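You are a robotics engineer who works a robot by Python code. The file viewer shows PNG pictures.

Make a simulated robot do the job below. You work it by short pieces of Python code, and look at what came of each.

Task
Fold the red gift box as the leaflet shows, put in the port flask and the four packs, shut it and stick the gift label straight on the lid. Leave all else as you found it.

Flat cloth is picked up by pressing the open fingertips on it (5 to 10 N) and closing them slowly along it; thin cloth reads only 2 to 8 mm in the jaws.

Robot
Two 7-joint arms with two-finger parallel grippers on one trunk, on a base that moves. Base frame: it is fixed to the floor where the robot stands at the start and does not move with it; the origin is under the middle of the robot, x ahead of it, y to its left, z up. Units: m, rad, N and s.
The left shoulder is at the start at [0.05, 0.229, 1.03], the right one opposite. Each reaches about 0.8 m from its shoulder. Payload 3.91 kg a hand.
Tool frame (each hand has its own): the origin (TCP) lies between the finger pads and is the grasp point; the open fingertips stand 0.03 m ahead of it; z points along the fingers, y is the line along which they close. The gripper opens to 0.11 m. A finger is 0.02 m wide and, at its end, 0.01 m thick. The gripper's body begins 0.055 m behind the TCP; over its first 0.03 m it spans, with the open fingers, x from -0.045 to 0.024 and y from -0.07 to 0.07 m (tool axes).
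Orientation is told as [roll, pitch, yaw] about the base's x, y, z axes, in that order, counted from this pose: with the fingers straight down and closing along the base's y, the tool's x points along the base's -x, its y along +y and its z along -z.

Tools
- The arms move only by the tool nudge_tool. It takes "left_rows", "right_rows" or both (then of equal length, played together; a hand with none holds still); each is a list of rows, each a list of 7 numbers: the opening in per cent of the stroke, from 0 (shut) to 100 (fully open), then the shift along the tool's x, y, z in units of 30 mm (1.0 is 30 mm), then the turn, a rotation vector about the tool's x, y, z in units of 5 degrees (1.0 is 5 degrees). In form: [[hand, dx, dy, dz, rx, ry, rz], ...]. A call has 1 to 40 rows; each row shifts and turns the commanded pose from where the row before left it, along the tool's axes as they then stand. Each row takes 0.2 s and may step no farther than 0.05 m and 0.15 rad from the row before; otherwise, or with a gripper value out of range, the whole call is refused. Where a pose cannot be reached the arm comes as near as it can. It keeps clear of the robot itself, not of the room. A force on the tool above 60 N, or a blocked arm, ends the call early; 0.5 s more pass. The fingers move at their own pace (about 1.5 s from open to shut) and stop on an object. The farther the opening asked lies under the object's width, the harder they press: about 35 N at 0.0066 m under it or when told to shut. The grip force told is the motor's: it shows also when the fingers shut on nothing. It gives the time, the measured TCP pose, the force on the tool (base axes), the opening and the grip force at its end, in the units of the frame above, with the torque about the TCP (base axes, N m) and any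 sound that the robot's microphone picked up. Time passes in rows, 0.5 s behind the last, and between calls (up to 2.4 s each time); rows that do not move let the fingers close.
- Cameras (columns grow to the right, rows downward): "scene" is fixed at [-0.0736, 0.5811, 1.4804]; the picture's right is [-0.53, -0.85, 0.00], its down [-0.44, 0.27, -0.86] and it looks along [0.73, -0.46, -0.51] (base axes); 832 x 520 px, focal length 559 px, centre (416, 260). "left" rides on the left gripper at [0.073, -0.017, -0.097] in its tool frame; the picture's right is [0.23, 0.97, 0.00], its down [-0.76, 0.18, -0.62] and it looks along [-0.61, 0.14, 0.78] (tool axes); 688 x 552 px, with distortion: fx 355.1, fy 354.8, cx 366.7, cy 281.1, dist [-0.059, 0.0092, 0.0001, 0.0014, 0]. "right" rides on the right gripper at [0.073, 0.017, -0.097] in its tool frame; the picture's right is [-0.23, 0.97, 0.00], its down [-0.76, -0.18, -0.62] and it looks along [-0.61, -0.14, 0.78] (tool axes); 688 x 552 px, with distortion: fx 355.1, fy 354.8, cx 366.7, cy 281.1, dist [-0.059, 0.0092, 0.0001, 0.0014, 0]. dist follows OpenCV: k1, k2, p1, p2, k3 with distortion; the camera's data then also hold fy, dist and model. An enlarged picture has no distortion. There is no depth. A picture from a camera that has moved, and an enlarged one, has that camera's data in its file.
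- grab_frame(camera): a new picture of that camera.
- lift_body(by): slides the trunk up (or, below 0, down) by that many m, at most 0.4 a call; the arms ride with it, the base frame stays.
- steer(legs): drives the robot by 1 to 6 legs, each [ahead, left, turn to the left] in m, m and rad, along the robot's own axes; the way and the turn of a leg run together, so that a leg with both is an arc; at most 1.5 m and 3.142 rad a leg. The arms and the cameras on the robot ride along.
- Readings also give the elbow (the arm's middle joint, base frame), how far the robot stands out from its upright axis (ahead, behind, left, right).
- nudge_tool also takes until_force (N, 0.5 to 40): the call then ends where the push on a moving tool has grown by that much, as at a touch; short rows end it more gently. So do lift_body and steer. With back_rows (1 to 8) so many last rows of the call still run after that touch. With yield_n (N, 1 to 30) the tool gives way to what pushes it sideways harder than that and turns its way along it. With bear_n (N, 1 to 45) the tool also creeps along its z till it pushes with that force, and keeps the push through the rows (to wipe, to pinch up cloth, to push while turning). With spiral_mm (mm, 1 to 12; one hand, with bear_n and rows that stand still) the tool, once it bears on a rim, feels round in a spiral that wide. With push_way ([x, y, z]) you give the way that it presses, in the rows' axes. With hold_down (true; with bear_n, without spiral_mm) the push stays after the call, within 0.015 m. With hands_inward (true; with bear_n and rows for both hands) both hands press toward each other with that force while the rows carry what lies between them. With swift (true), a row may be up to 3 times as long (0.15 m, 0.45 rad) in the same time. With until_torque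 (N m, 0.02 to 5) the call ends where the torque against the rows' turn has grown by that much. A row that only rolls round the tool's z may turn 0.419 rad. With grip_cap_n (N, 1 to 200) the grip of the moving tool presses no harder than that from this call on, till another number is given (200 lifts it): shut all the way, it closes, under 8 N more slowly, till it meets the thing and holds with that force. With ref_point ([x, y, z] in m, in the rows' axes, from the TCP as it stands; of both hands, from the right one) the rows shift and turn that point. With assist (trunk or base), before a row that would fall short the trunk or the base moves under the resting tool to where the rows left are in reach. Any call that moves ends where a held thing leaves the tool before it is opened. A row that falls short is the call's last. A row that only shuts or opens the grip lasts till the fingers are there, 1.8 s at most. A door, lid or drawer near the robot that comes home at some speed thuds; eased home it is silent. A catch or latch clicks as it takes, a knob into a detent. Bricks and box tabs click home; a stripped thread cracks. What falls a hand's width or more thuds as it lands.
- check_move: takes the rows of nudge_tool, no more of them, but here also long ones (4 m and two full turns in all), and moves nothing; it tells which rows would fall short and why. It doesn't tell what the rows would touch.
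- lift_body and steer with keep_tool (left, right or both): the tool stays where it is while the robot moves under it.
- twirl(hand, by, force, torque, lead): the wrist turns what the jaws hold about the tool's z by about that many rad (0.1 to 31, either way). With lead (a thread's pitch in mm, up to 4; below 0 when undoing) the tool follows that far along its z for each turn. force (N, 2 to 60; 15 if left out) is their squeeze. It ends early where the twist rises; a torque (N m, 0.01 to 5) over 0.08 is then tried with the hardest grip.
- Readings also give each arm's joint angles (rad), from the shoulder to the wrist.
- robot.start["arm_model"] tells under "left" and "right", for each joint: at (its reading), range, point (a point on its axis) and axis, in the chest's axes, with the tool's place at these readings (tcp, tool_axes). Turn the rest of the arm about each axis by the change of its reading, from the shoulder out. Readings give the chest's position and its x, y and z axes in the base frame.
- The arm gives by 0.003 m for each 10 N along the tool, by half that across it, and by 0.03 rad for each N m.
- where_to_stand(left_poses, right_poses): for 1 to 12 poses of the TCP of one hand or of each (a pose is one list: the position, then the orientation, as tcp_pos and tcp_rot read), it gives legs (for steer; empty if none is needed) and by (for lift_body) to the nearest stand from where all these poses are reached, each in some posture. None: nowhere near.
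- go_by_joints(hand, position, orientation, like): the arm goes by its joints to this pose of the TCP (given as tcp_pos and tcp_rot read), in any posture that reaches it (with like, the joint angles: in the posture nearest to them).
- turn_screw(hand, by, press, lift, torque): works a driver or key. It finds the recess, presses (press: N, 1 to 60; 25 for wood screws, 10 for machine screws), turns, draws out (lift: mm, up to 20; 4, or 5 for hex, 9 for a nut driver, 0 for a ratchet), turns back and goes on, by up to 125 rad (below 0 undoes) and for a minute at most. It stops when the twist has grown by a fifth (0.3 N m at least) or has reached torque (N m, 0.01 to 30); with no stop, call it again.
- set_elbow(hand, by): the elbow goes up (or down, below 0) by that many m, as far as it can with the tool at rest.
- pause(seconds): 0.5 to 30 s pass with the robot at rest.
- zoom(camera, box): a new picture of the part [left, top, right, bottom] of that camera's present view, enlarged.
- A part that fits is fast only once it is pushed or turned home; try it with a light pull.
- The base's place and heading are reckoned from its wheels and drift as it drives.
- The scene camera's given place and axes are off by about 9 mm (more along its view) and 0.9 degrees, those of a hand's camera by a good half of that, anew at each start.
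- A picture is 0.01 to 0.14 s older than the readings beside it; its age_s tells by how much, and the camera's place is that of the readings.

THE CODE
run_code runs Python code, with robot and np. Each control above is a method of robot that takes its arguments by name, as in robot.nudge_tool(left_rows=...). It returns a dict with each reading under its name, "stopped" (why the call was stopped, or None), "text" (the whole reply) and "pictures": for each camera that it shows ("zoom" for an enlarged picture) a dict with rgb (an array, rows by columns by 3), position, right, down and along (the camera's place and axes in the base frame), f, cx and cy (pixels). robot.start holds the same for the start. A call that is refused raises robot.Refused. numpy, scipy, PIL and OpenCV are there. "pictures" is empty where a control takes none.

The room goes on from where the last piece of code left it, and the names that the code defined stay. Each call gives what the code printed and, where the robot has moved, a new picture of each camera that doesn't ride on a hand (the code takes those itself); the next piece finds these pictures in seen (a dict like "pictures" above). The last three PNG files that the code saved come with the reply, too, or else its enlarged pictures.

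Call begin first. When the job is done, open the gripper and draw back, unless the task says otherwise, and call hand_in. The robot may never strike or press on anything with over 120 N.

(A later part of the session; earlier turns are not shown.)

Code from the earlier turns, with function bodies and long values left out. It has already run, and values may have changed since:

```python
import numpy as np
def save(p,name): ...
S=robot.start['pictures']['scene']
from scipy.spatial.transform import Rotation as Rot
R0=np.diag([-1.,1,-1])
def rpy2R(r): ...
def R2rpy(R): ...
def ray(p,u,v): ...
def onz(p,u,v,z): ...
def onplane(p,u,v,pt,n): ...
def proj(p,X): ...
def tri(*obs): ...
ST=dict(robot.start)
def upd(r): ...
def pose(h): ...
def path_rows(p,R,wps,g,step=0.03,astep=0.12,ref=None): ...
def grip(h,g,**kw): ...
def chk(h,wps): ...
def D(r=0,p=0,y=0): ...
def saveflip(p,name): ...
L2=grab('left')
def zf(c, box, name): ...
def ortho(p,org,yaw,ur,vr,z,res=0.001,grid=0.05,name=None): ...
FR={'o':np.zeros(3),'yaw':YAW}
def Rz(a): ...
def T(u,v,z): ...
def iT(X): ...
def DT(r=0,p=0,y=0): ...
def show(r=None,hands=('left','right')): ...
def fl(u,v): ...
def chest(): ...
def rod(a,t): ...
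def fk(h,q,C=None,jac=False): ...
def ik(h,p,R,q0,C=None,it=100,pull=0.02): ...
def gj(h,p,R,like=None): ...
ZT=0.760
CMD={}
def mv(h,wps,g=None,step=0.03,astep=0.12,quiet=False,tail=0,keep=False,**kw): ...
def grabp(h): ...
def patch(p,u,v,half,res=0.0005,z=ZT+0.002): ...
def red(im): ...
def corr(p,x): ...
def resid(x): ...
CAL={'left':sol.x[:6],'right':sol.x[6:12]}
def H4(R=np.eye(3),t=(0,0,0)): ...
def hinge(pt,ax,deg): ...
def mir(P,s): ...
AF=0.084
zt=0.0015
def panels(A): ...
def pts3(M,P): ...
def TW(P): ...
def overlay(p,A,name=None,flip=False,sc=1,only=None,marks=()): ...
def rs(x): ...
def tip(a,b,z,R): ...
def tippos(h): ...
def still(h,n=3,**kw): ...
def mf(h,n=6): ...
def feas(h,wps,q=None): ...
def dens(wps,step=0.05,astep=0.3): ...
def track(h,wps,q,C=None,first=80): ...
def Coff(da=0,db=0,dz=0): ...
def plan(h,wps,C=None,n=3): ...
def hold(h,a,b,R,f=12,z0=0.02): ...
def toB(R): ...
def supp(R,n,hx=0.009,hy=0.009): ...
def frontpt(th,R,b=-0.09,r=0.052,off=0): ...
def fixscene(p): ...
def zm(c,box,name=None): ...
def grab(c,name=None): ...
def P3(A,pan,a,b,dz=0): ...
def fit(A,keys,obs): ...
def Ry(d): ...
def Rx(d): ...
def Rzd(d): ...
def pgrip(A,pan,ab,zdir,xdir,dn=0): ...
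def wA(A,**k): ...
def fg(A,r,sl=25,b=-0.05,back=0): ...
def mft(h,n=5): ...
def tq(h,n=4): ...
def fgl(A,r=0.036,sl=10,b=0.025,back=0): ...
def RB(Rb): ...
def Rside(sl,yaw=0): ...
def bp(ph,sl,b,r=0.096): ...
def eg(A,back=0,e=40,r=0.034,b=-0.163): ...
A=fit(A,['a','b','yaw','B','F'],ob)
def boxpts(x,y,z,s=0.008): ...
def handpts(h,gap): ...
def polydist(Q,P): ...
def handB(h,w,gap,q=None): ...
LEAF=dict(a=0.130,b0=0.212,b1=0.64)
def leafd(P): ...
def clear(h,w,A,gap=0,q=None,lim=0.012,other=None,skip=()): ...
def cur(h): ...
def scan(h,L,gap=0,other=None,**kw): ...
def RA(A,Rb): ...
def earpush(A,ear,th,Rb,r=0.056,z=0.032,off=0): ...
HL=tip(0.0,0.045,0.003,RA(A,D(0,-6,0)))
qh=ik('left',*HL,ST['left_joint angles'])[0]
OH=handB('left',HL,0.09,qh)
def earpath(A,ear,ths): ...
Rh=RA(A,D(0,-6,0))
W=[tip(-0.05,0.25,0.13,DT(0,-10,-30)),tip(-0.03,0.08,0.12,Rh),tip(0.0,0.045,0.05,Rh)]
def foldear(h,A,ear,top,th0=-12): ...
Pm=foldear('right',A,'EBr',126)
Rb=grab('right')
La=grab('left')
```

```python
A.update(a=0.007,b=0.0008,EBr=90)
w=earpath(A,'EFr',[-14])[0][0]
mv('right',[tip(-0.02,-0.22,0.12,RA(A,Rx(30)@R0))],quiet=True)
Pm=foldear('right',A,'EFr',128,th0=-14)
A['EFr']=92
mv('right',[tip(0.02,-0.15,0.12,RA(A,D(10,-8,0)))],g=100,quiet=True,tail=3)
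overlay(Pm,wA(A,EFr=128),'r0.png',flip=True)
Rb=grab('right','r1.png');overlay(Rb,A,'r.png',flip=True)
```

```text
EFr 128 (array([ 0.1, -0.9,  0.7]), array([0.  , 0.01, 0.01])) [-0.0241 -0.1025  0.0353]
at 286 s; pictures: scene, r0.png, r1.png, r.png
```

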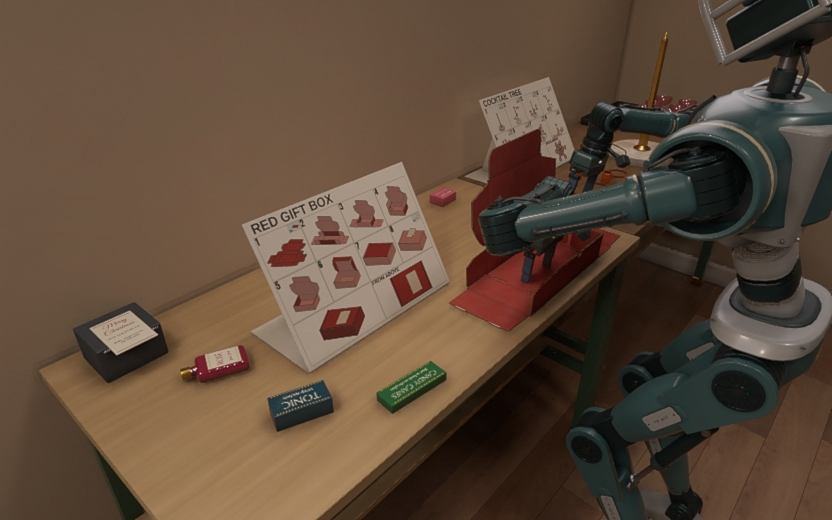

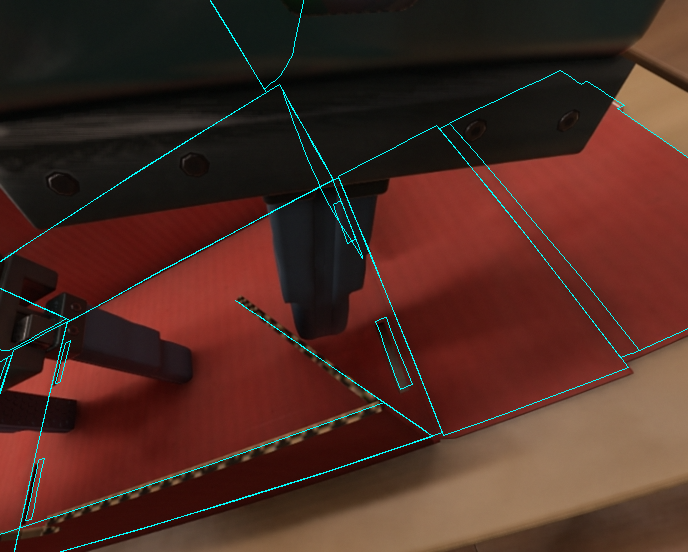

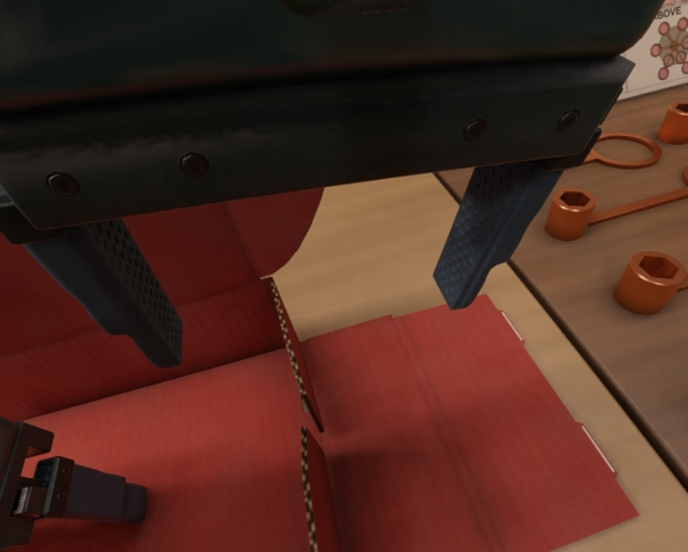

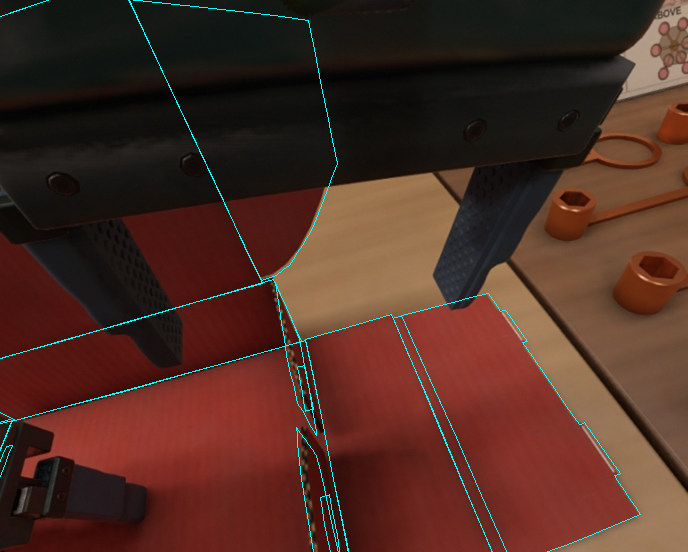

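```python
_hinge=hinge
def hinge(pt,ax,deg):
    pt=np.array(pt,float);pt[2]=0.003;return _hinge(pt,ax,deg)
A.update(a=0.0058)
mv('right',[tip(0.02,-0.20,0.10,RA(A,Rx(45)@R0))],g=0,quiet=True)
foldear('right',A,'EBr',133,th0=72)
mv('right',[tip(-0.02,-0.20,0.11,RA(A,Rx(30)@R0))],quiet=True)
foldear('right',A,'EFr',133,th0=72)
A.update(EFr=93,EBr=93)
mv('right',[tip(0.02,-0.15,0.12,RA(A,D(10,-8,0)))],g=100,quiet=True,tail=3)
Rb=grab('right','r1.png');overlay(Rb,A,'r.png',flip=True);
```

```text
EBr 133 (array([ 0. , -0.9, -0.3]), array([-0.015,  0.015, -0.02 ])) [ 0.0424 -0.0924  0.0373]
EFr 133 (array([ 0.4, -0.5,  0.4]), array([ 0.015,  0.01 , -0.025])) [-0.0252 -0.0975  0.0356]
at 309 s; pictures: scene, r1.png, r.png
```

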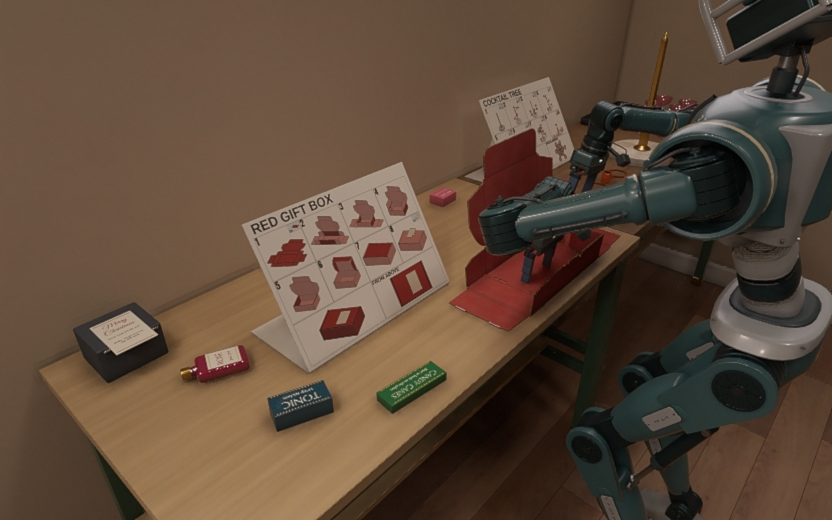

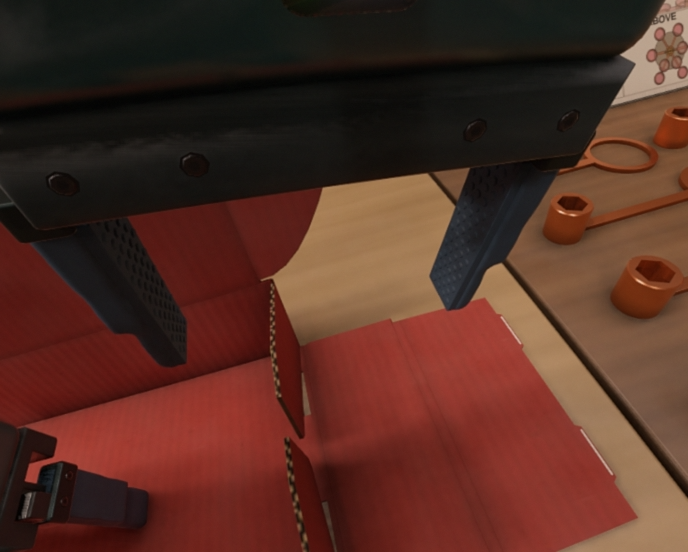

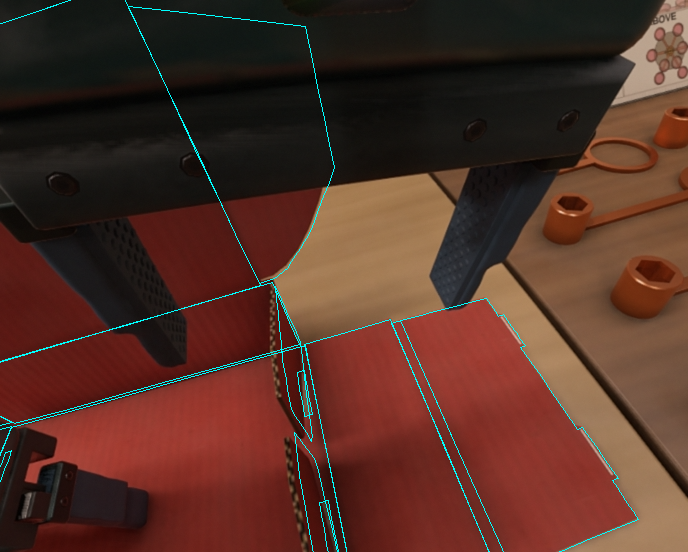

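```python
A.update(EBr=98,EFr=96)
def leafd(P):
    d=np.array([np.sin(np.radians(28)),0,np.cos(np.radians(28))]);Q=P-np.array([LEAF['a'],0,0])
    s=np.clip(Q@d,0,0.31);b=np.clip(Q[:,1],LEAF['b0'],LEAF['b1'])
    return np.linalg.norm(Q-s[:,None]*d-np.outer(b,[0,1,0]),axis=1)
A2=wA(A,a=-0.018,b=0.0,yaw=3)
def fgr(A,r=0.036,sl=12,b=-0.05,back=0): return fg(A,r,sl,b,back)
scan('right',[(fgr(A,back=0.07),A),(fgr(A),A),(fgr(A2),A2)],gap=0.02)
qh=ik('right',*fgr(A2),ST['right_joint angles'])[0];OH=handB('right',fgr(A2),0.003,qh)
scan('left',earpath(A2,'EBl',[-12,0,15,30,45,60,75,90,110,130]),other=OH)
scan('left',earpath(wA(A2,EBl=93),'EFl',[-14,0,30,60,90,110,130]),other=OH)
```

```text
e0.000 m0.29 [-0.08  -0.065  0.107] []
  e0.000 m0.40 [-0.079 -0.051  0.039] ['finger-F:8']
  e0.000 m0.33 [-0.101 -0.054  0.039] ['finger-F:8']
  e0.000 m0.76 [0.083 0.192 0.034] ['body-LEAF:23']
  e0.000 m0.82 [0.069 0.196 0.035] ['finger-EBl:-1']
  e0.000 m0.87 [0.053 0.194 0.035] ['finger-EBl:-1']
  e0.000 m0.92 [0.039 0.188 0.035] ['finger-EBl:-1']
  e0.000 m0.80 [0.026 0.178 0.036] ['finger-EBl:-1']
  e0.000 m0.70 [0.015 0.167 0.036] ['finger-EBl:-1']
  e0.000 m0.59 [0.007 0.152 0.036] ['finger-EBl:-1']
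  e0.000 m0.50 [0.003 0.136 0.036] ['finger-EBl:-1']
  e0.000 m0.43 [0.003 0.118 0.036] ['finger-EBl:-1']
  e0.000 m0.43 [0.009 0.1   0.036] ['finger-EBl:-1']
  e0.000 m0.12 [-0.138  0.17   0.035] []
  e0.000 m0.16 [-0.124  0.176  0.035] ['finger-EFl:-1']
  e0.000 m0.24 [-0.097  0.177  0.035] ['finger-EFl:-1']
  e0.000 m0.32 [-0.07   0.163  0.036] ['finger-EFl:-1']
  e0.000 m0.37 [-0.054  0.134  0.036] ['finger-EFl:-1']
  e0.000 m0.37 [-0.051  0.117  0.036] ['finger-EFl:-1']
  e0.000 m0.36 [-0.055  0.099  0.036] ['finger-EFl:-1']
at 309 s; pictures: none, as the robot has not moved
```

```python
mv('left',[tip(-0.005,0.05,0.11,Rh),tip(-0.03,0.19,0.12,DT(-20,-5,0))],quiet=True)
mv('right',[tip(-0.05,-0.12,0.12,DT(5,-5,40)),fgr(A,back=0.07)],g=25,quiet=True,tail=1)
Rb=grab('right');overlay(Rb,A,'r0.png',flip=True)
mv('right',[fgr(A)],step=0.015,quiet=True)
grip('right',0)
A2['F']=89.5
mv('right',[fgr(A2)],step=0.005,astep=0.02,keep=True)
A=A2
print(tq('right',2))
mv('left',[tip(-0.02,0.19,0.11,RA(A,D(-10,-8,0)))],quiet=True,tail=2)
La=grab('left');overlay(La,A,'l.png',flip=True);Rb=grab('right');overlay(Rb,A,'r.png',flip=True);
```

```text
t 317.6 stopped: None
  right p [-0.0808 -0.0567  0.0686] rpy [ -1.  -11.7  91.1] F [ 1.1 -0.1  0.4] T [ 0.02 -0.07 -0.03] gap 0.0024 gf 34.6
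t 319.0 stopped: None
  right p [-0.1027 -0.0612  0.0675] rpy [ -0.7 -11.8  92.9] F [ 0.1  0.3 -0.3] T [-0.04 -0.06  0.01] gap 0.0024 gf 35.3
(array([-0.4, -0.2,  0. ]), array([ 0.   , -0.02 , -0.005]))
at 321 s; pictures: scene, r0.png, l.png, r.png
```

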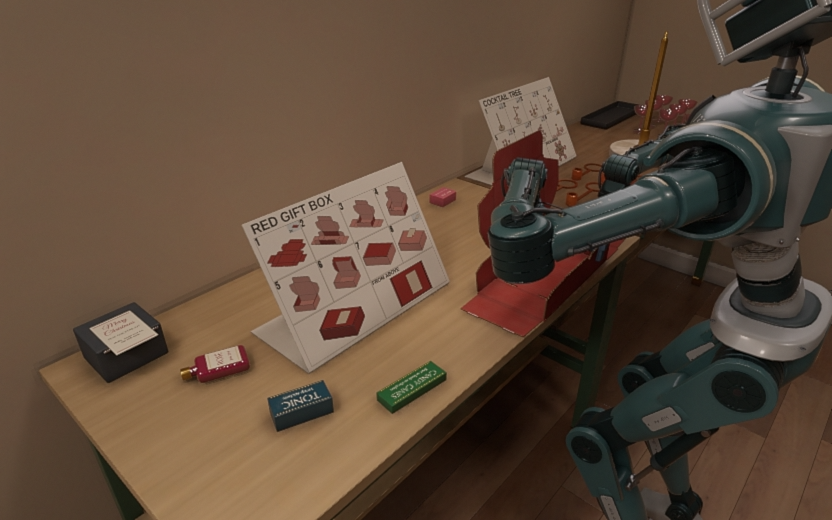

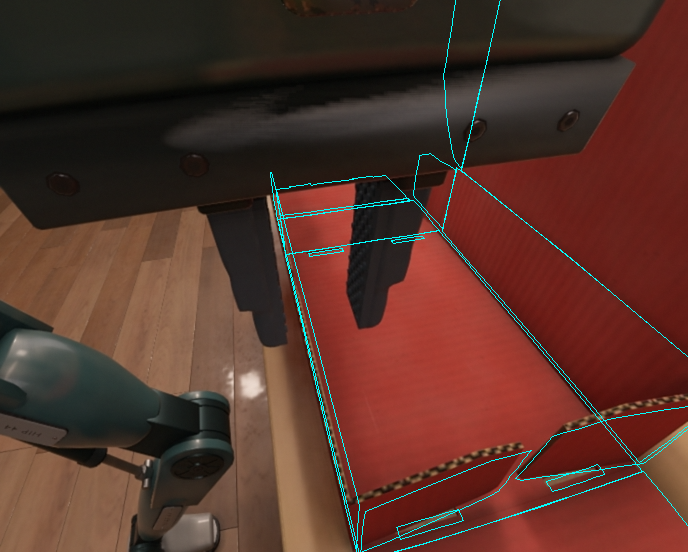

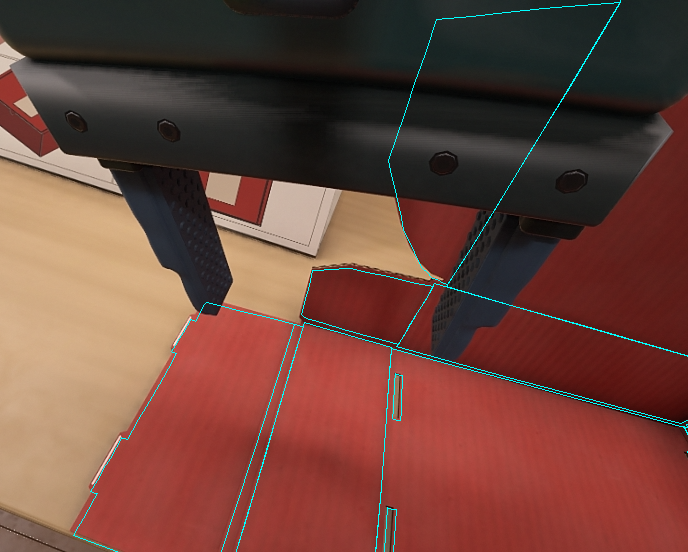

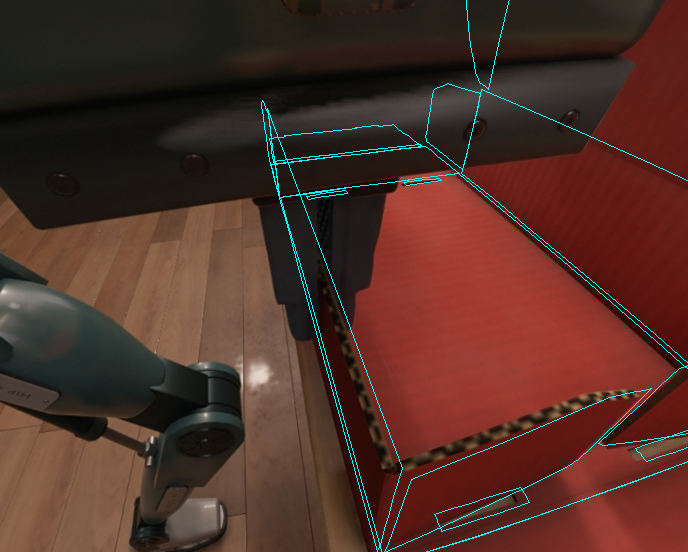

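```python
A.update(b=0.001,B=88)
mv('left',[tip(0.02,0.23,0.10,RA(A,Rx(-45)@R0))],g=0,quiet=True)
Pm=foldear('left',A,'EBl',130,th0=-13)
A['EBl']=94
mv('left',[tip(-0.06,0.23,0.11,RA(A,Rx(-30)@R0))],quiet=True)
Pm2=foldear('left',A,'EFl',130,th0=-14)
A['EFl']=94
mv('left',[tip(-0.01,0.15,0.12,RA(A,D(-10,-8,0)))],g=100,quiet=True,tail=6)
La=grab('left','l1.png');overlay(La,A,'l.png',flip=True);print(tq('right',1))
```

```text
EBl 130 (array([-0.1,  0.8,  0.4]), array([ 0.015, -0.015,  0.   ])) [0.0086 0.1019 0.0366]
EFl 130 (array([-0.3,  0.8,  0.1]), array([ 0.035, -0.03 , -0.015])) [-0.0518  0.1002  0.0358]
(array([0.2, 0.2, 0.1]), array([-0.03, -0.02, -0.02]))
at 348 s; pictures: scene, l1.png, l.png
```

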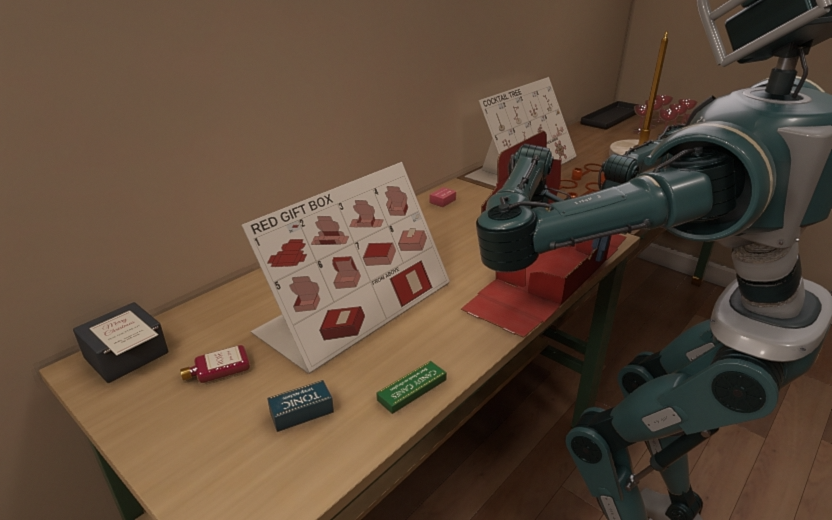

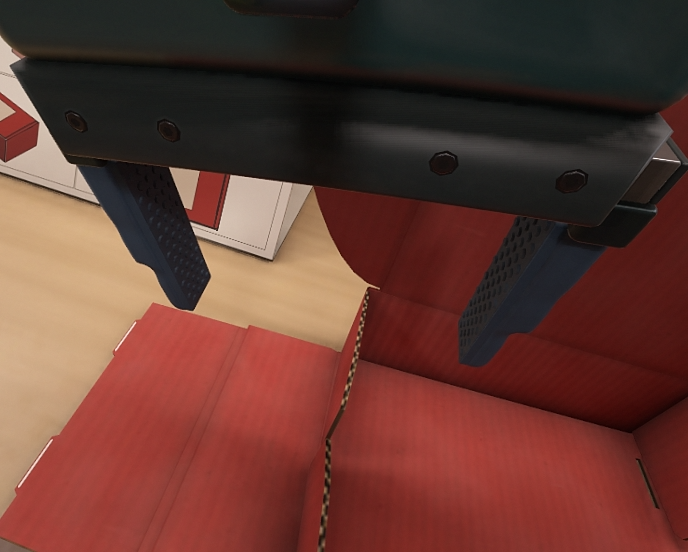

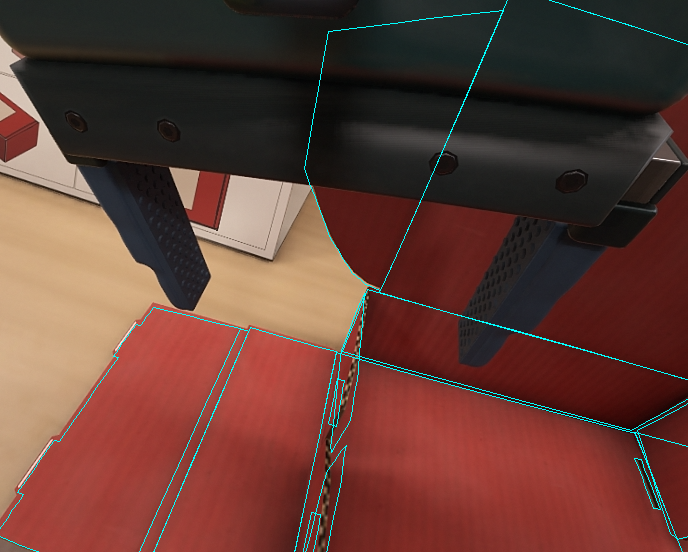

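```python
mv('left',[tip(-0.01,0.21,0.11,RA(A,Rx(-45)@R0))],g=0,quiet=True,tail=2)
foldear('left',A,'EBl',133,th0=72)
mv('left',[tip(-0.05,0.21,0.11,RA(A,Rx(-30)@R0))],quiet=True)
foldear('left',A,'EFl',134,th0=72)
mv('left',[tip(0.0,0.135,0.13,RA(A,D(-5,0,0)))],g=100,quiet=True,tail=6)
La=grab('left','l1.png');overlay(La,A,'l.png',flip=True);
```

```text
EBl 133 (array([-0.2,  0.6, -0. ]), array([-0.01,  0.  , -0.01])) [0.0117 0.0985 0.0415]
EFl 134 (array([0.4, 0.8, 0. ]), array([-0.01 ,  0.03 ,  0.025])) [-0.0581  0.0962  0.0354]
at 369 s; pictures: scene, l1.png, l.png
```

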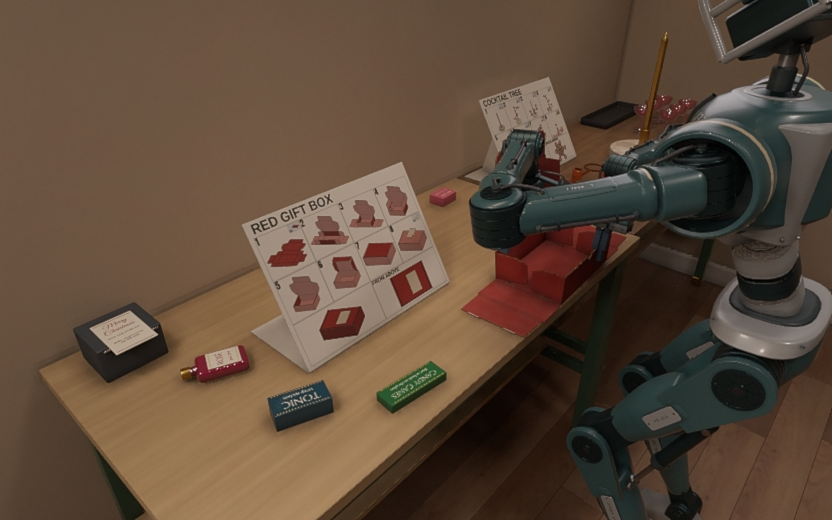

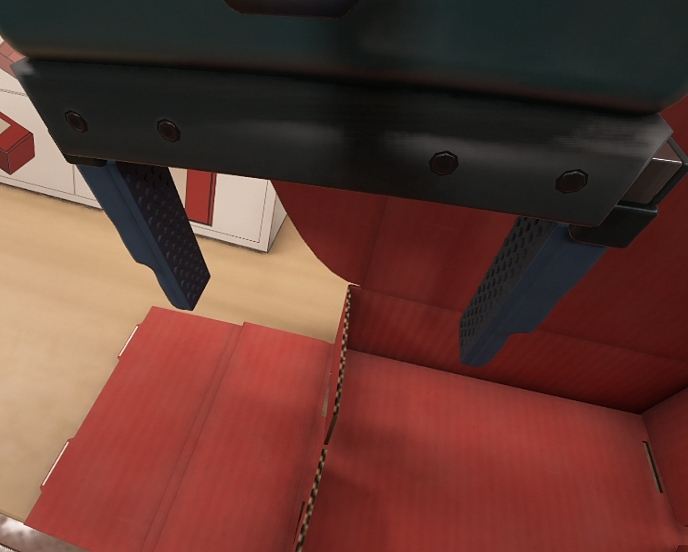

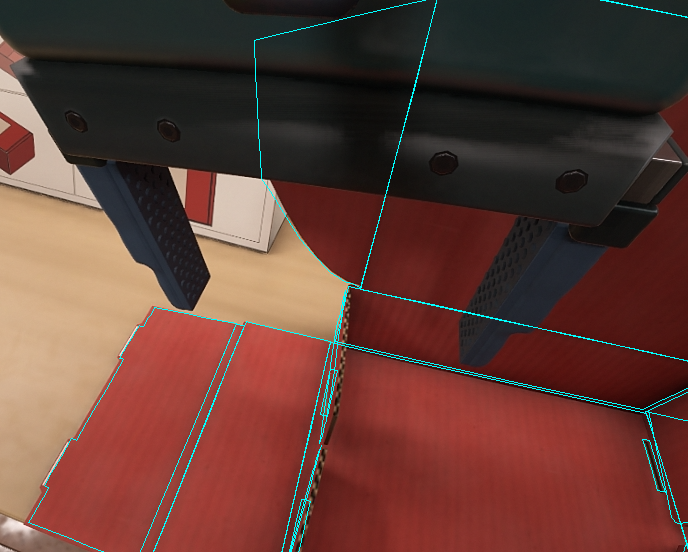

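```python
A.update(EBl=96,EFl=95)
def BX(A,P):
    M=panels(A)['floor'][0]; return (M@np.r_[P,1])[:3]
def sidepose(A,s,phi,psi,sl,g,d=0.045,a=0.0,off=0):
    """inner finger's tip touches the inner panel at d; returns (p,R,g%), A"""
    n_='l' if s>0 else 'r'
    B=wA(A,**{'S'+n_:phi,'R'+n_:psi/2,'I'+n_:psi/2})
    M=panels(B)['I'+n_][0];n=-M[:3,2]
    P=(M@np.array([a,s*(0.2075+d),0,1]))[:3]+n*off
    R=RA(A,Rx(-s*sl)@R0);Rb=toB(R);e=-s*Rb[:,1]
    corner=g/2 if e@n>0 else g/2+0.009
    if g<0.001: corner=-0.009 if e@n>0 else 0.009
    c=P-e*corner
    return tip(*c,R)+(g/0.11*100,),B
def sideroll(A,s,al,sl,m,d=0.047,a=0.0):
    n_='l' if s>0 else 'r'
    B=wA(A,**{'S'+n_:90,'R'+n_:(90+al)/2,'I'+n_:(90+al)/2})
    PN=panels(B);P=np.linalg.inv(PN['floor'][0])@PN['I'+n_][0]@np.array([a,s*(0.2075+d),0,1])
    x=0.129-s*P[1];g=(x+0.003+m)/np.cos(np.radians(sl))
    return sidepose(A,s,90,90+al,sl,g,d,a)
def scan2(h,L,other=None,**kw):
    q=np.array(ST[h+'_joint angles'])
    for w,A_ in L:
        q,e,m,pts=ik(h,w[0],w[1],q,it=50);g=w[2]*0.0011
        print('  e%.3f m%.2f g%.3f'%(e,m,g),np.round(iT(w[0]+0.03*w[1][:,2]),3),clear(h,w,A_,g,q,other=other,**kw))
OH=cur('right')
P1=[(15,22,50,0),(22,30,50,0),(35,38,50,0),(50,40,50,0),(70,40,45,0),(85,42,38,0),(90,48,28,0)]
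scan2('left',[sidepose(A,1,*x) for x in P1],OH,lim=0.008)
P2=[(-42,26,0.016),(-25,26,0.012),(-10,24,0.008),(5,20,0.004),(20,15,0.003),(35,10,0.002),(50,5,0.002),(65,0,0.002),(78,0,0.001),(90,0,0)]
scan2('left',[sideroll(A,1,*x) for x in P2],OH,lim=0.008)
```

```text
e0.000 m0.55 g0.000 [-0.031  0.249  0.042] ['finger-Il:-1']
  e0.000 m0.60 g0.000 [-0.03   0.237  0.061] ['finger-Il:-1']
  e0.000 m0.61 g0.000 [-0.029  0.214  0.085] ['finger-Il:-1']
  e0.000 m0.54 g0.000 [-0.028  0.187  0.102] ['finger-Il:-1']
  e0.000 m0.44 g0.000 [-0.026  0.148  0.114] ['finger-Il:-0']
  e0.000 m0.39 g0.000 [-0.024  0.117  0.113] ['finger-Il:-0']
  e0.000 m0.37 g0.000 [-0.023  0.104  0.109] ['finger-Il:-0']
  e0.000 m0.38 g0.061 [-0.025  0.13   0.097] ['finger-Il:-0']
  e0.000 m0.39 g0.067 [-0.024  0.115  0.088] ['finger-Il:-0']
  e0.000 m0.41 g0.067 [-0.024  0.11   0.077] ['finger-Il:0']
  e0.000 m0.42 g0.063 [-0.024  0.107  0.067] ['finger-Sl:4', 'finger-Il:-0']
  e0.000 m0.44 g0.059 [-0.024  0.107  0.058] ['finger-Sl:3', 'finger-Il:0']
  e0.000 m0.46 g0.052 [-0.024  0.109  0.049] ['finger-Sl:2', 'finger-Il:-0']
  e0.000 m0.48 g0.044 [-0.024  0.113  0.041] ['finger-Sl:2', 'finger-Rl:6', 'finger-Il:-0']
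  e0.000 m0.50 g0.034 [-0.024  0.118  0.035] ['finger-Sl:2', 'finger-Rl:3', 'finger-Il:-0']
  e0.000 m0.51 g0.024 [-0.024  0.122  0.03 ] ['finger-EBl:7', 'finger-Sl:1', 'finger-Rl:2', 'finger-Il:0']
  e0.000 m0.50 g0.013 [-0.025  0.126  0.027] ['finger-EBl:-1', 'finger-EFl:-1', 'finger-Sl:0', 'finger-Rl:2', 'finger-Il:-0']
at 369 s; pictures: none, as the robot has not moved
```

```python
def settle(h): return upd(robot.pause(seconds=0.5))
def servo(h,w,tol=0.0012,n=2):
    for i in range(n):
        settle(h);p,R=pose(h)
        if np.linalg.norm(p-w[0])<tol and np.linalg.norm(Rot.from_matrix(R.T@w[1]).as_rotvec())<0.012: break
        mv(h,[w[:2]],quiet=True)
    CMD[h]=(np.array(w[0]),w[1])
R50=RA(A,Rx(-50)@R0)
def btip(A,a,b,z,R): return tip(*BX(A,(a,b,z)),R)
mv('left',[btip(A,0,0.25,0.12,RA(A,Rx(-30)@R0)),btip(A,0,0.30,0.07,R50),btip(A,0,0.30,0.035,R50)],g=0,quiet=True)
servo('left',btip(A,0,0.30,0.035,R50))
mv('right',[fgr(wA(A,z=0.06))],step=0.01,keep=True)
La=grab('left');overlay(La,wA(A,z=0.06),'l.png',flip=True);zm('scene',[430,180,650,350],'z.png');
```

```text
t 375.1 stopped: None
  right p [-0.1038 -0.0591  0.1266] rpy [ -0.5 -11.7  93.2] F [ 0.2  0.4 -0.1] T [-0.04  0.06 -0.03] gap 0.0024 gf 34.7
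at 375 s; pictures: scene, l.png, z.png
```

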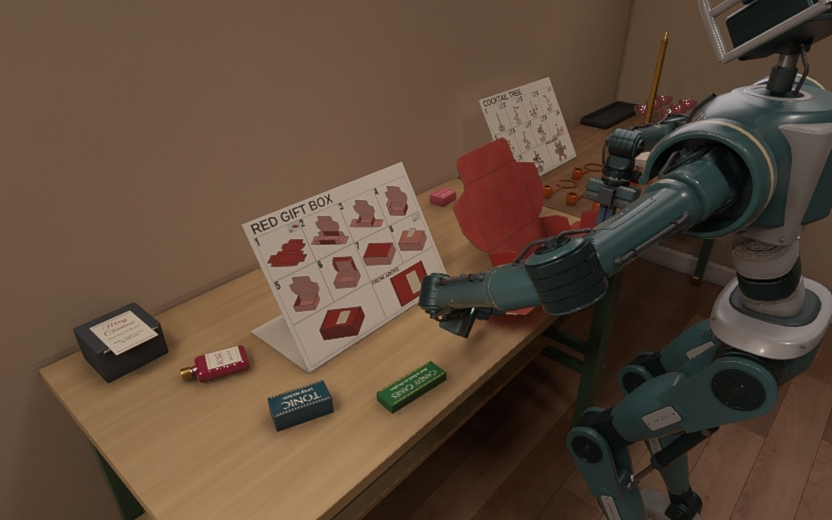

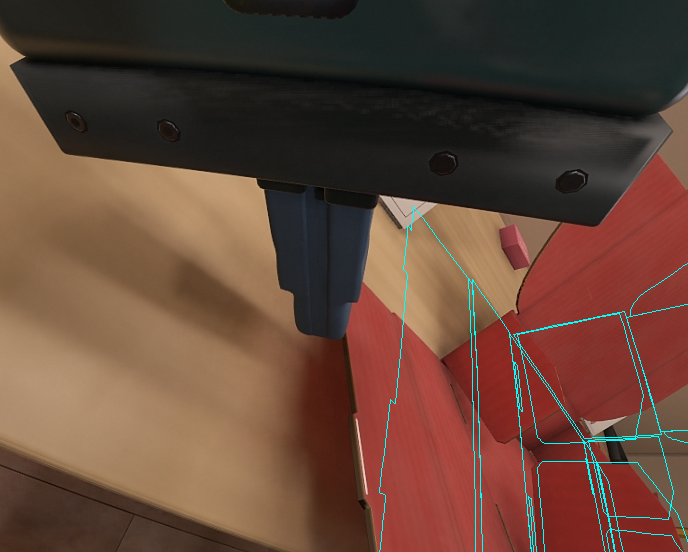

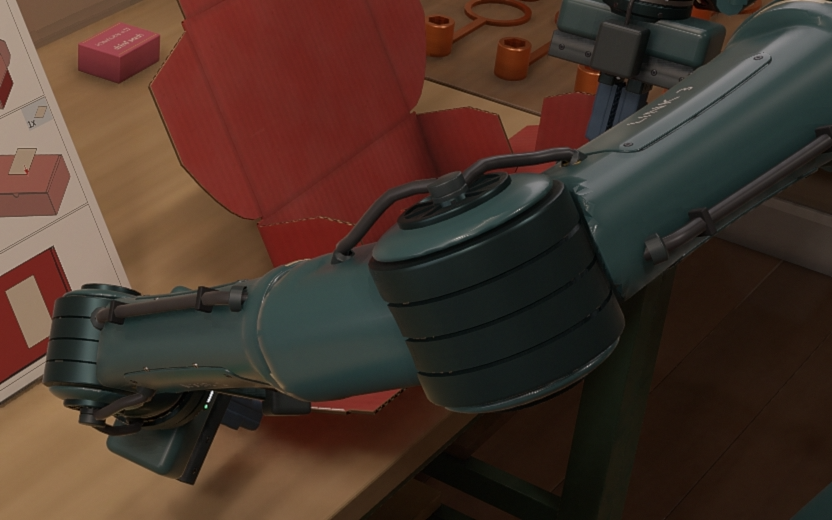

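```python
mv('right',[fgr(wA(A,z=0.06,F=76))],step=0.01,astep=0.05,keep=True,quiet=True)
mv('left',[btip(A,-0.01,0.295,0.02,R50),btip(A,-0.01,0.258,0.018,R50)],step=0.008,keep=True)
La=grab('left');overlay(La,wA(A,z=0.055),'l0.png',flip=True)
w,B=sidepose(A,1,15,22,50,0,a=-0.01)
mv('left',[w],step=0.008,keep=True)
mv('right',[fgr(wA(A,z=0.03,F=89.5)),fgr(A)],step=0.008,astep=0.05,keep=True)
show()
La=grab('left');overlay(La,B,'l.png',flip=True);Rb=grab('right');overlay(Rb,B,'r.png',flip=True);
```

```text
t 378.7 stopped: None
  left p [-0.0425  0.2826  0.0391] rpy [-50.   -0.1   2.9] F [-0.4  6.3  0.2] T [-0.04  0.01 -0.01] gap 0.0 gf 25.6
t 380.0 stopped: None
  left p [-0.0402  0.275   0.0624] rpy [-50.    0.1   3. ] F [2.8 6.3 0.7] T [-0.05  0.03 -0.03] gap 0.0 gf 25.2
t 382.1 stopped: None
  right p [-0.1006 -0.0597  0.0707] rpy [ -0.8 -12.3  93.2] F [0.5 0.2 0.8] T [ 0.25 -0.08 -0.14] gap 0.0024 gf 35.2
t 382.1 stopped: None
  left p [-0.0424  0.2708  0.0637] rpy [-50.2   0.1   2.7] F [-0.1  1.  -1. ] T [ 0.    0.01 -0.03] gap 0.0 gf 25.6
  right p [-0.1006 -0.0597  0.0707] rpy [ -0.8 -12.3  93.2] F [0.5 0.2 0.8] T [ 0.25 -0.08 -0.14] gap 0.0024 gf 35.2
at 382 s; pictures: scene, l0.png, l.png, r.png
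```

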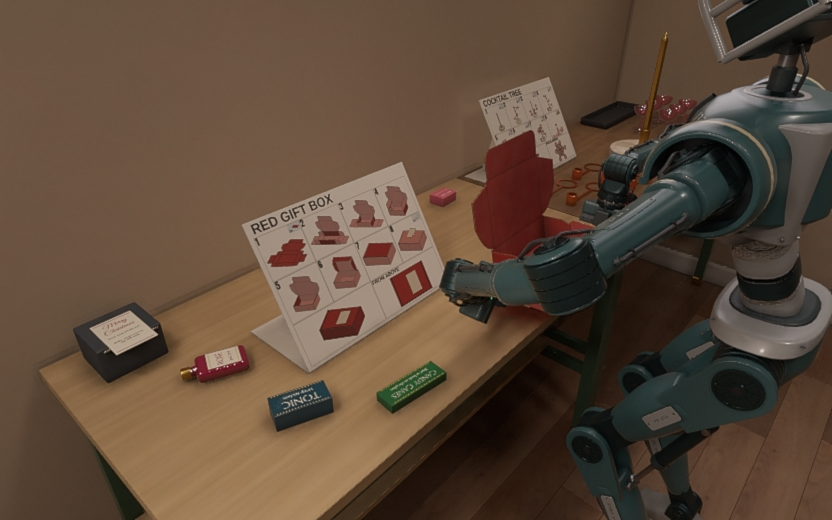

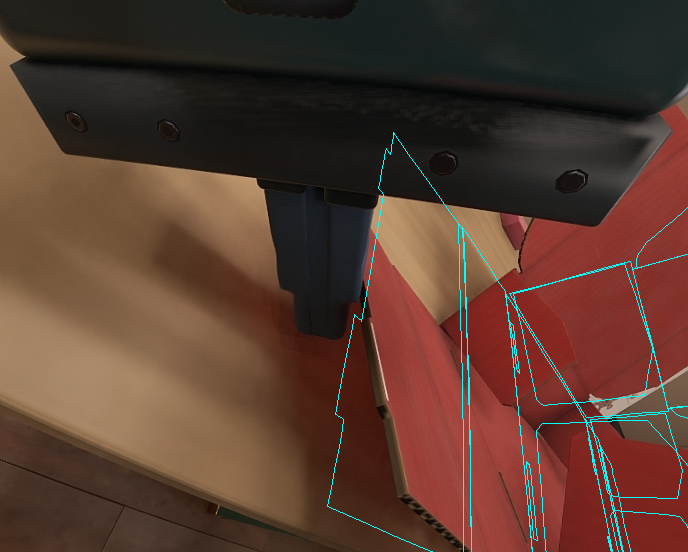

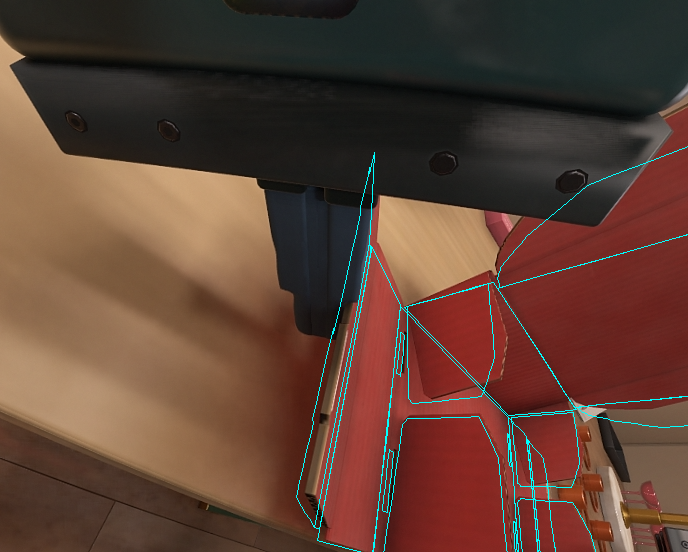

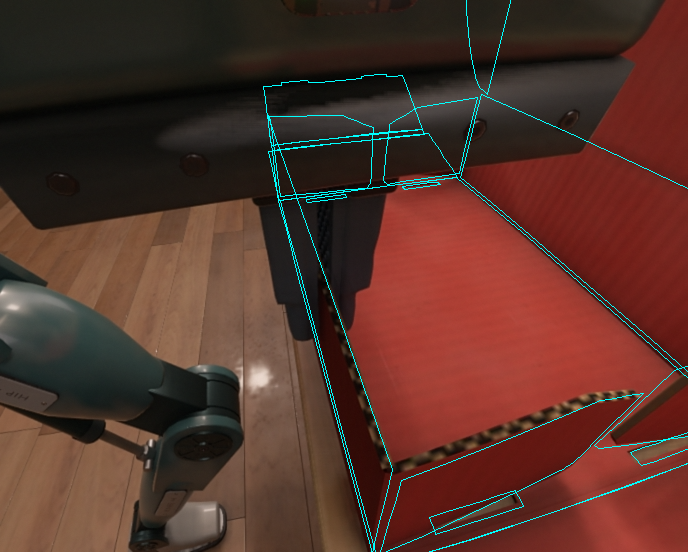

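```python
def lerp(L,n):
    L=np.array(L,float);o=[]
    for i in range(len(L)-1):
        for k in range(1,n+1): o.append(L[i]+(L[i+1]-L[i])*k/n)
    return o
def runside(h,A,s,L,n=3):
    W=[sidepose(A,s,*x) for x in lerp(L,n)]
    r=mv(h,[w for w,B in W],step=0.007,astep=0.05,keep=True,quiet=True)
    o='right' if h=='left' else 'left'
    print(L[-1],h,mft(h),o,mft(o));return W[-1][1],r
B,r=runside('left',A,1,[(15,22,50,0),(22,30,50,0),(35,38,50,0)],2)
B,r=runside('left',A,1,[(35,38,50,0),(50,40,50,0),(65,40,46,0)],2)
La=grab('left');overlay(La,B,'l0.png',flip=True)
B,r=runside('left',A,1,[(65,40,46,0),(83,42,38,0)],3)
La=grab('left');overlay(La,B,'l.png',flip=True);zm('scene',[430,180,650,350],'z.png');
```

```text
(35, 38, 50, 0) left (array([-1.1,  1.5,  0.3]), array([ 0.02,  0.02, -0.04])) right (array([ 0.4, -1.4,  0.6]), array([ 0.18, -0.07, -0.28]))
(65, 40, 46, 0) left (array([-0.4,  0.8, -0.6]), array([ 0.04, -0.04, -0.02])) right (array([ 0.6, -0.6,  0.7]), array([ 0.17, -0.07, -0.16]))
(83, 42, 38, 0) left (array([-1. ,  1.4, -0.1]), array([ 0.05,  0.01, -0.03])) right (array([ 0.7, -1.2,  0.7]), array([ 0.2 , -0.08, -0.18]))
at 395 s; pictures: scene, l0.png, l.png, z.png
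```

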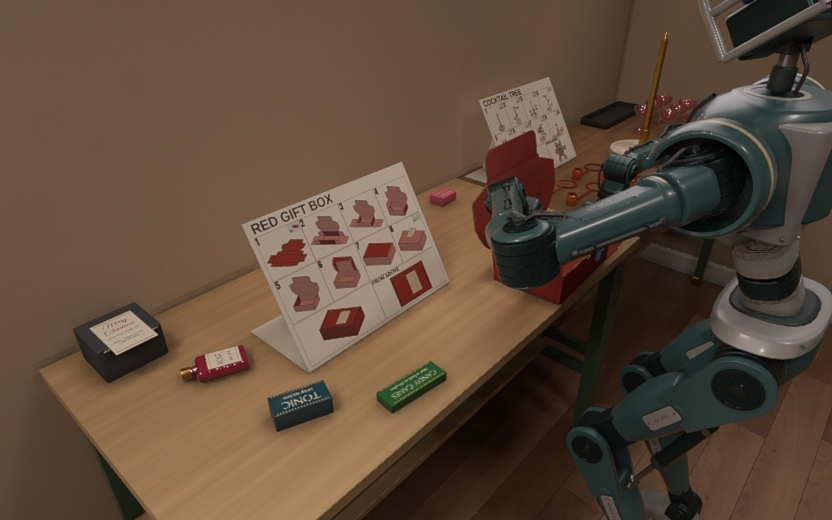

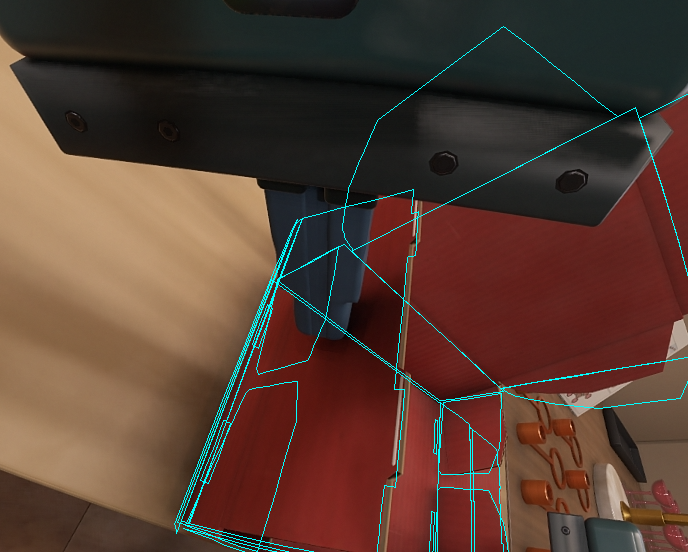

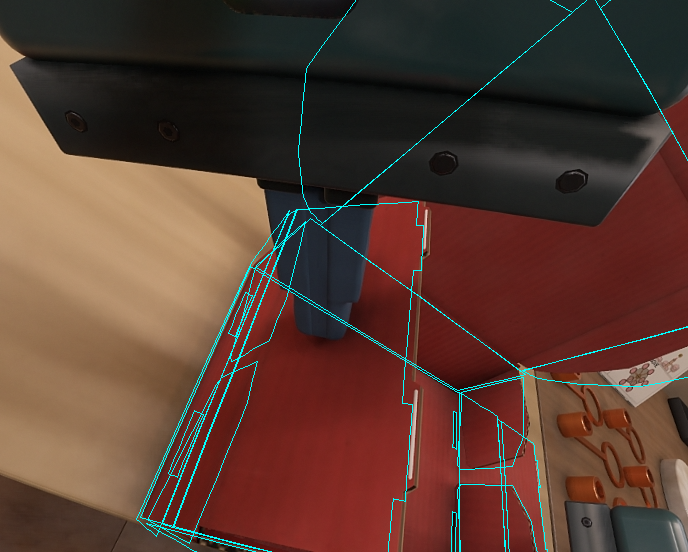

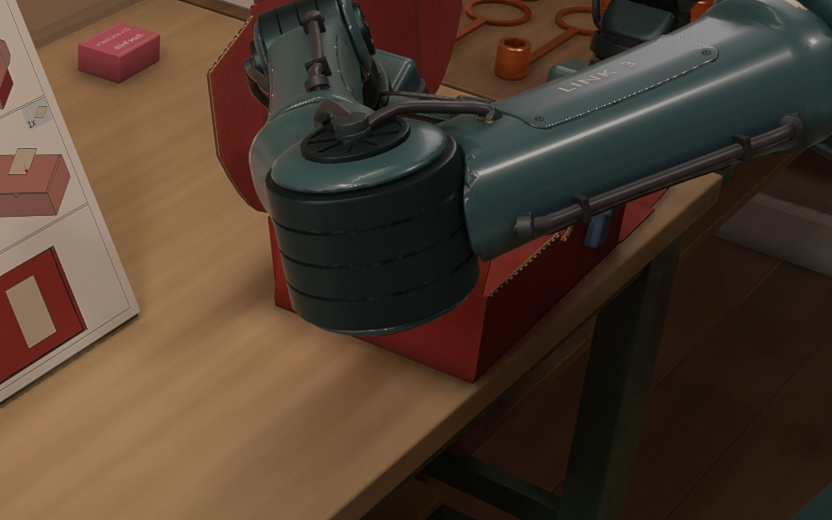

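```python
B,r=runside('left',A,1,[(83,42,38,0),(90,48,26,0)],3)
def runw(h,W,n=2,wait=0):
    for w,B in W:
        p,R=CMD[h]
        ws=[(p+(w[0]-p)*k/n,R@Rot.from_rotvec(Rot.from_matrix(R.T@w[1]).as_rotvec()*k/n).as_matrix(),w[2]) for k in range(1,n+1)]
        r=mv(h,ws,step=0.012,astep=0.1,keep=True,quiet=True,tail=wait)
        if r['bad']: break
    o='right' if h=='left' else 'left'
    print(h,mft(h),'gap',ST[h+'_finger_gap'],ST[h+'_finger_force'],o,mft(o),[x for x in r['text'].split('\n') if 'sound' in x or 'click' in x]);return B,r
B,r=runw('left',[sidepose(A,1,90,48,26,g) for g in(0.012,0.024,0.036,0.048,0.061)],n=1)
La=grab('left');overlay(La,B,'l0.png',flip=True,only=['Sl','Rl','Il','F'])
B,r=runw('left',[sideroll(A,1,*x) for x in [(-33,26,0.015),(-25,26,0.012),(-17,25,0.010),(-10,24,0.008),(-2,22,0.005),(5,20,0.003)]])
La=grab('left');overlay(La,B,'l.png',flip=True,only=['Sl','Rl','Il','F']);zm('scene',[430,180,650,350],'z.png');
```

```text
(90, 48, 26, 0) left (array([ 0.1,  3.6, -0.2]), array([ 0.08, -0.05,  0.02])) right (array([-0.2, -3.5,  0.2]), array([ 0.19, -0.06, -0.23]))
left (array([-0.9,  1.5,  1.1]), array([-0.01,  0.03, -0.01])) gap 0.061 0.0 right (array([ 0.4, -1.4, -0.2]), array([ 0.16, -0.08, -0.16])) []
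left (array([ 0.1, -0.8,  2.9]), array([-0.11,  0.02,  0.03])) gap 0.0623 0.3 right (array([ 0.5, -0.2, -1.1]), array([ 0.04, -0.04, -0.09])) []
at 412 s; pictures: scene, l0.png, l.png, z.png
```

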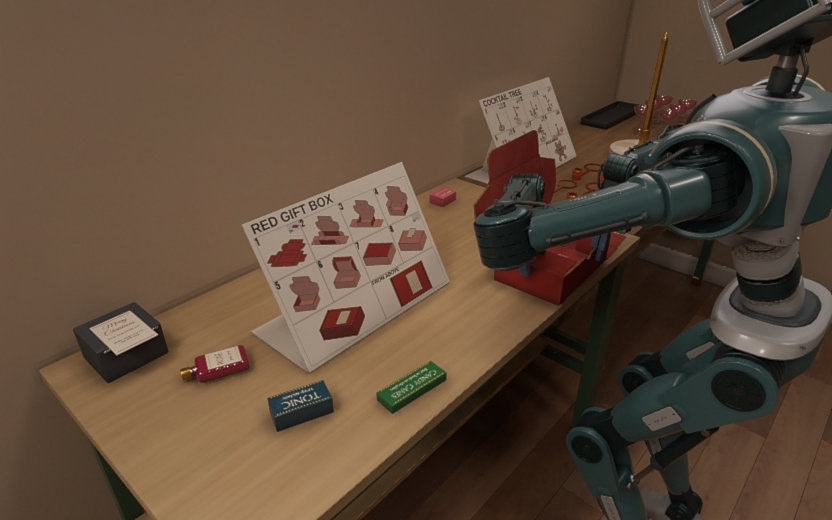

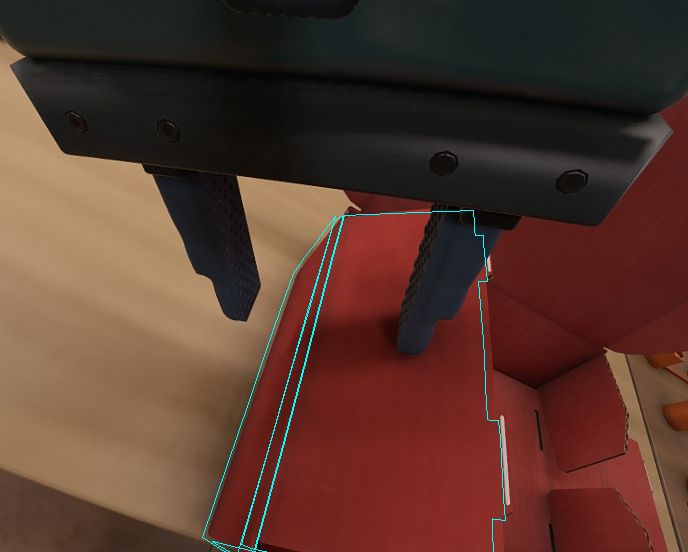

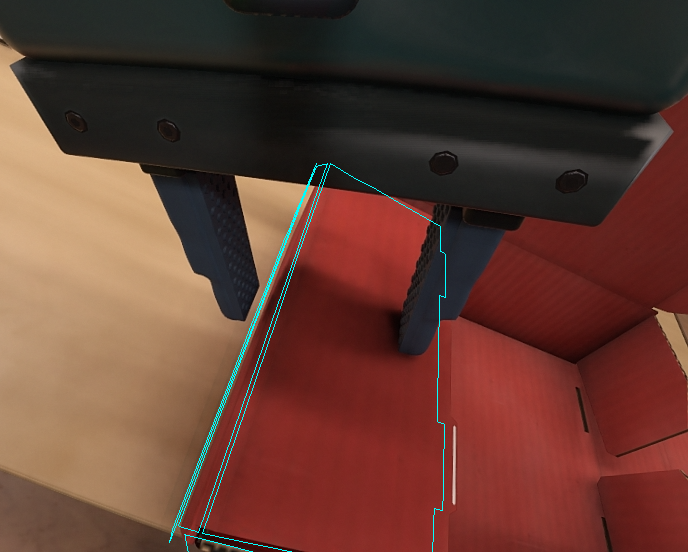

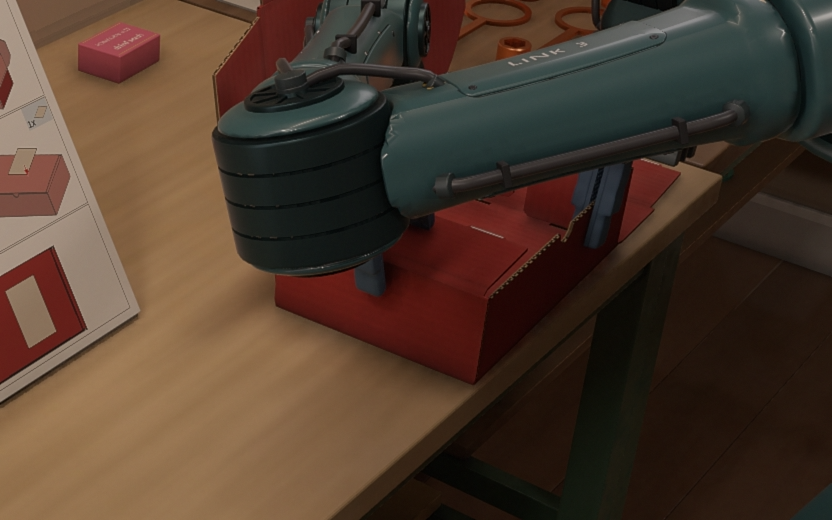

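```python
B,r=runw('left',[sideroll(A,1,*x) for x in [(20,15,0.002),(30,12,0.001),(38,9,0.001)]],n=3)
B,r=runw('left',[sideroll(A,1,*x) for x in [(45,7,0.001),(52,4,0.001),(58,2,0.001)]],n=2)
La=grab('left');overlay(La,B,'l0.png',flip=True,only=['Sl','Rl','Il','F'])
B,r=runw('left',[sideroll(A,1,*x) for x in [(64,0,0.001),(70,0,0.001)]],n=2)
La=grab('left');overlay(La,B,'l.png',flip=True,only=['Sl','Rl','Il','F']);zm('scene',[430,180,650,350],'z.png');
```

```text
left (array([-1.2, -0.7,  2.7]), array([-0.07,  0.06, -0.03])) gap 0.05 0.3 right (array([ 0.6,  0.2, -0.7]), array([ 0.05, -0.12, -0.08])) []
left (array([ 0.1, -1.3,  2.4]), array([-0.09, -0.  ,  0.  ])) gap 0.0384 0.5 right (array([ 0.6,  1.2, -0.9]), array([ 0.09, -0.1 , -0.01])) []
left (array([ 0.1, -1.6,  2.1]), array([-0.03,  0.04,  0.  ])) gap 0.0298 0.7 right (array([ 0.8,  1.7, -0.6]), array([ 0.08, -0.13,  0.05])) []
at 425 s; pictures: scene, l0.png, l.png, z.png
```

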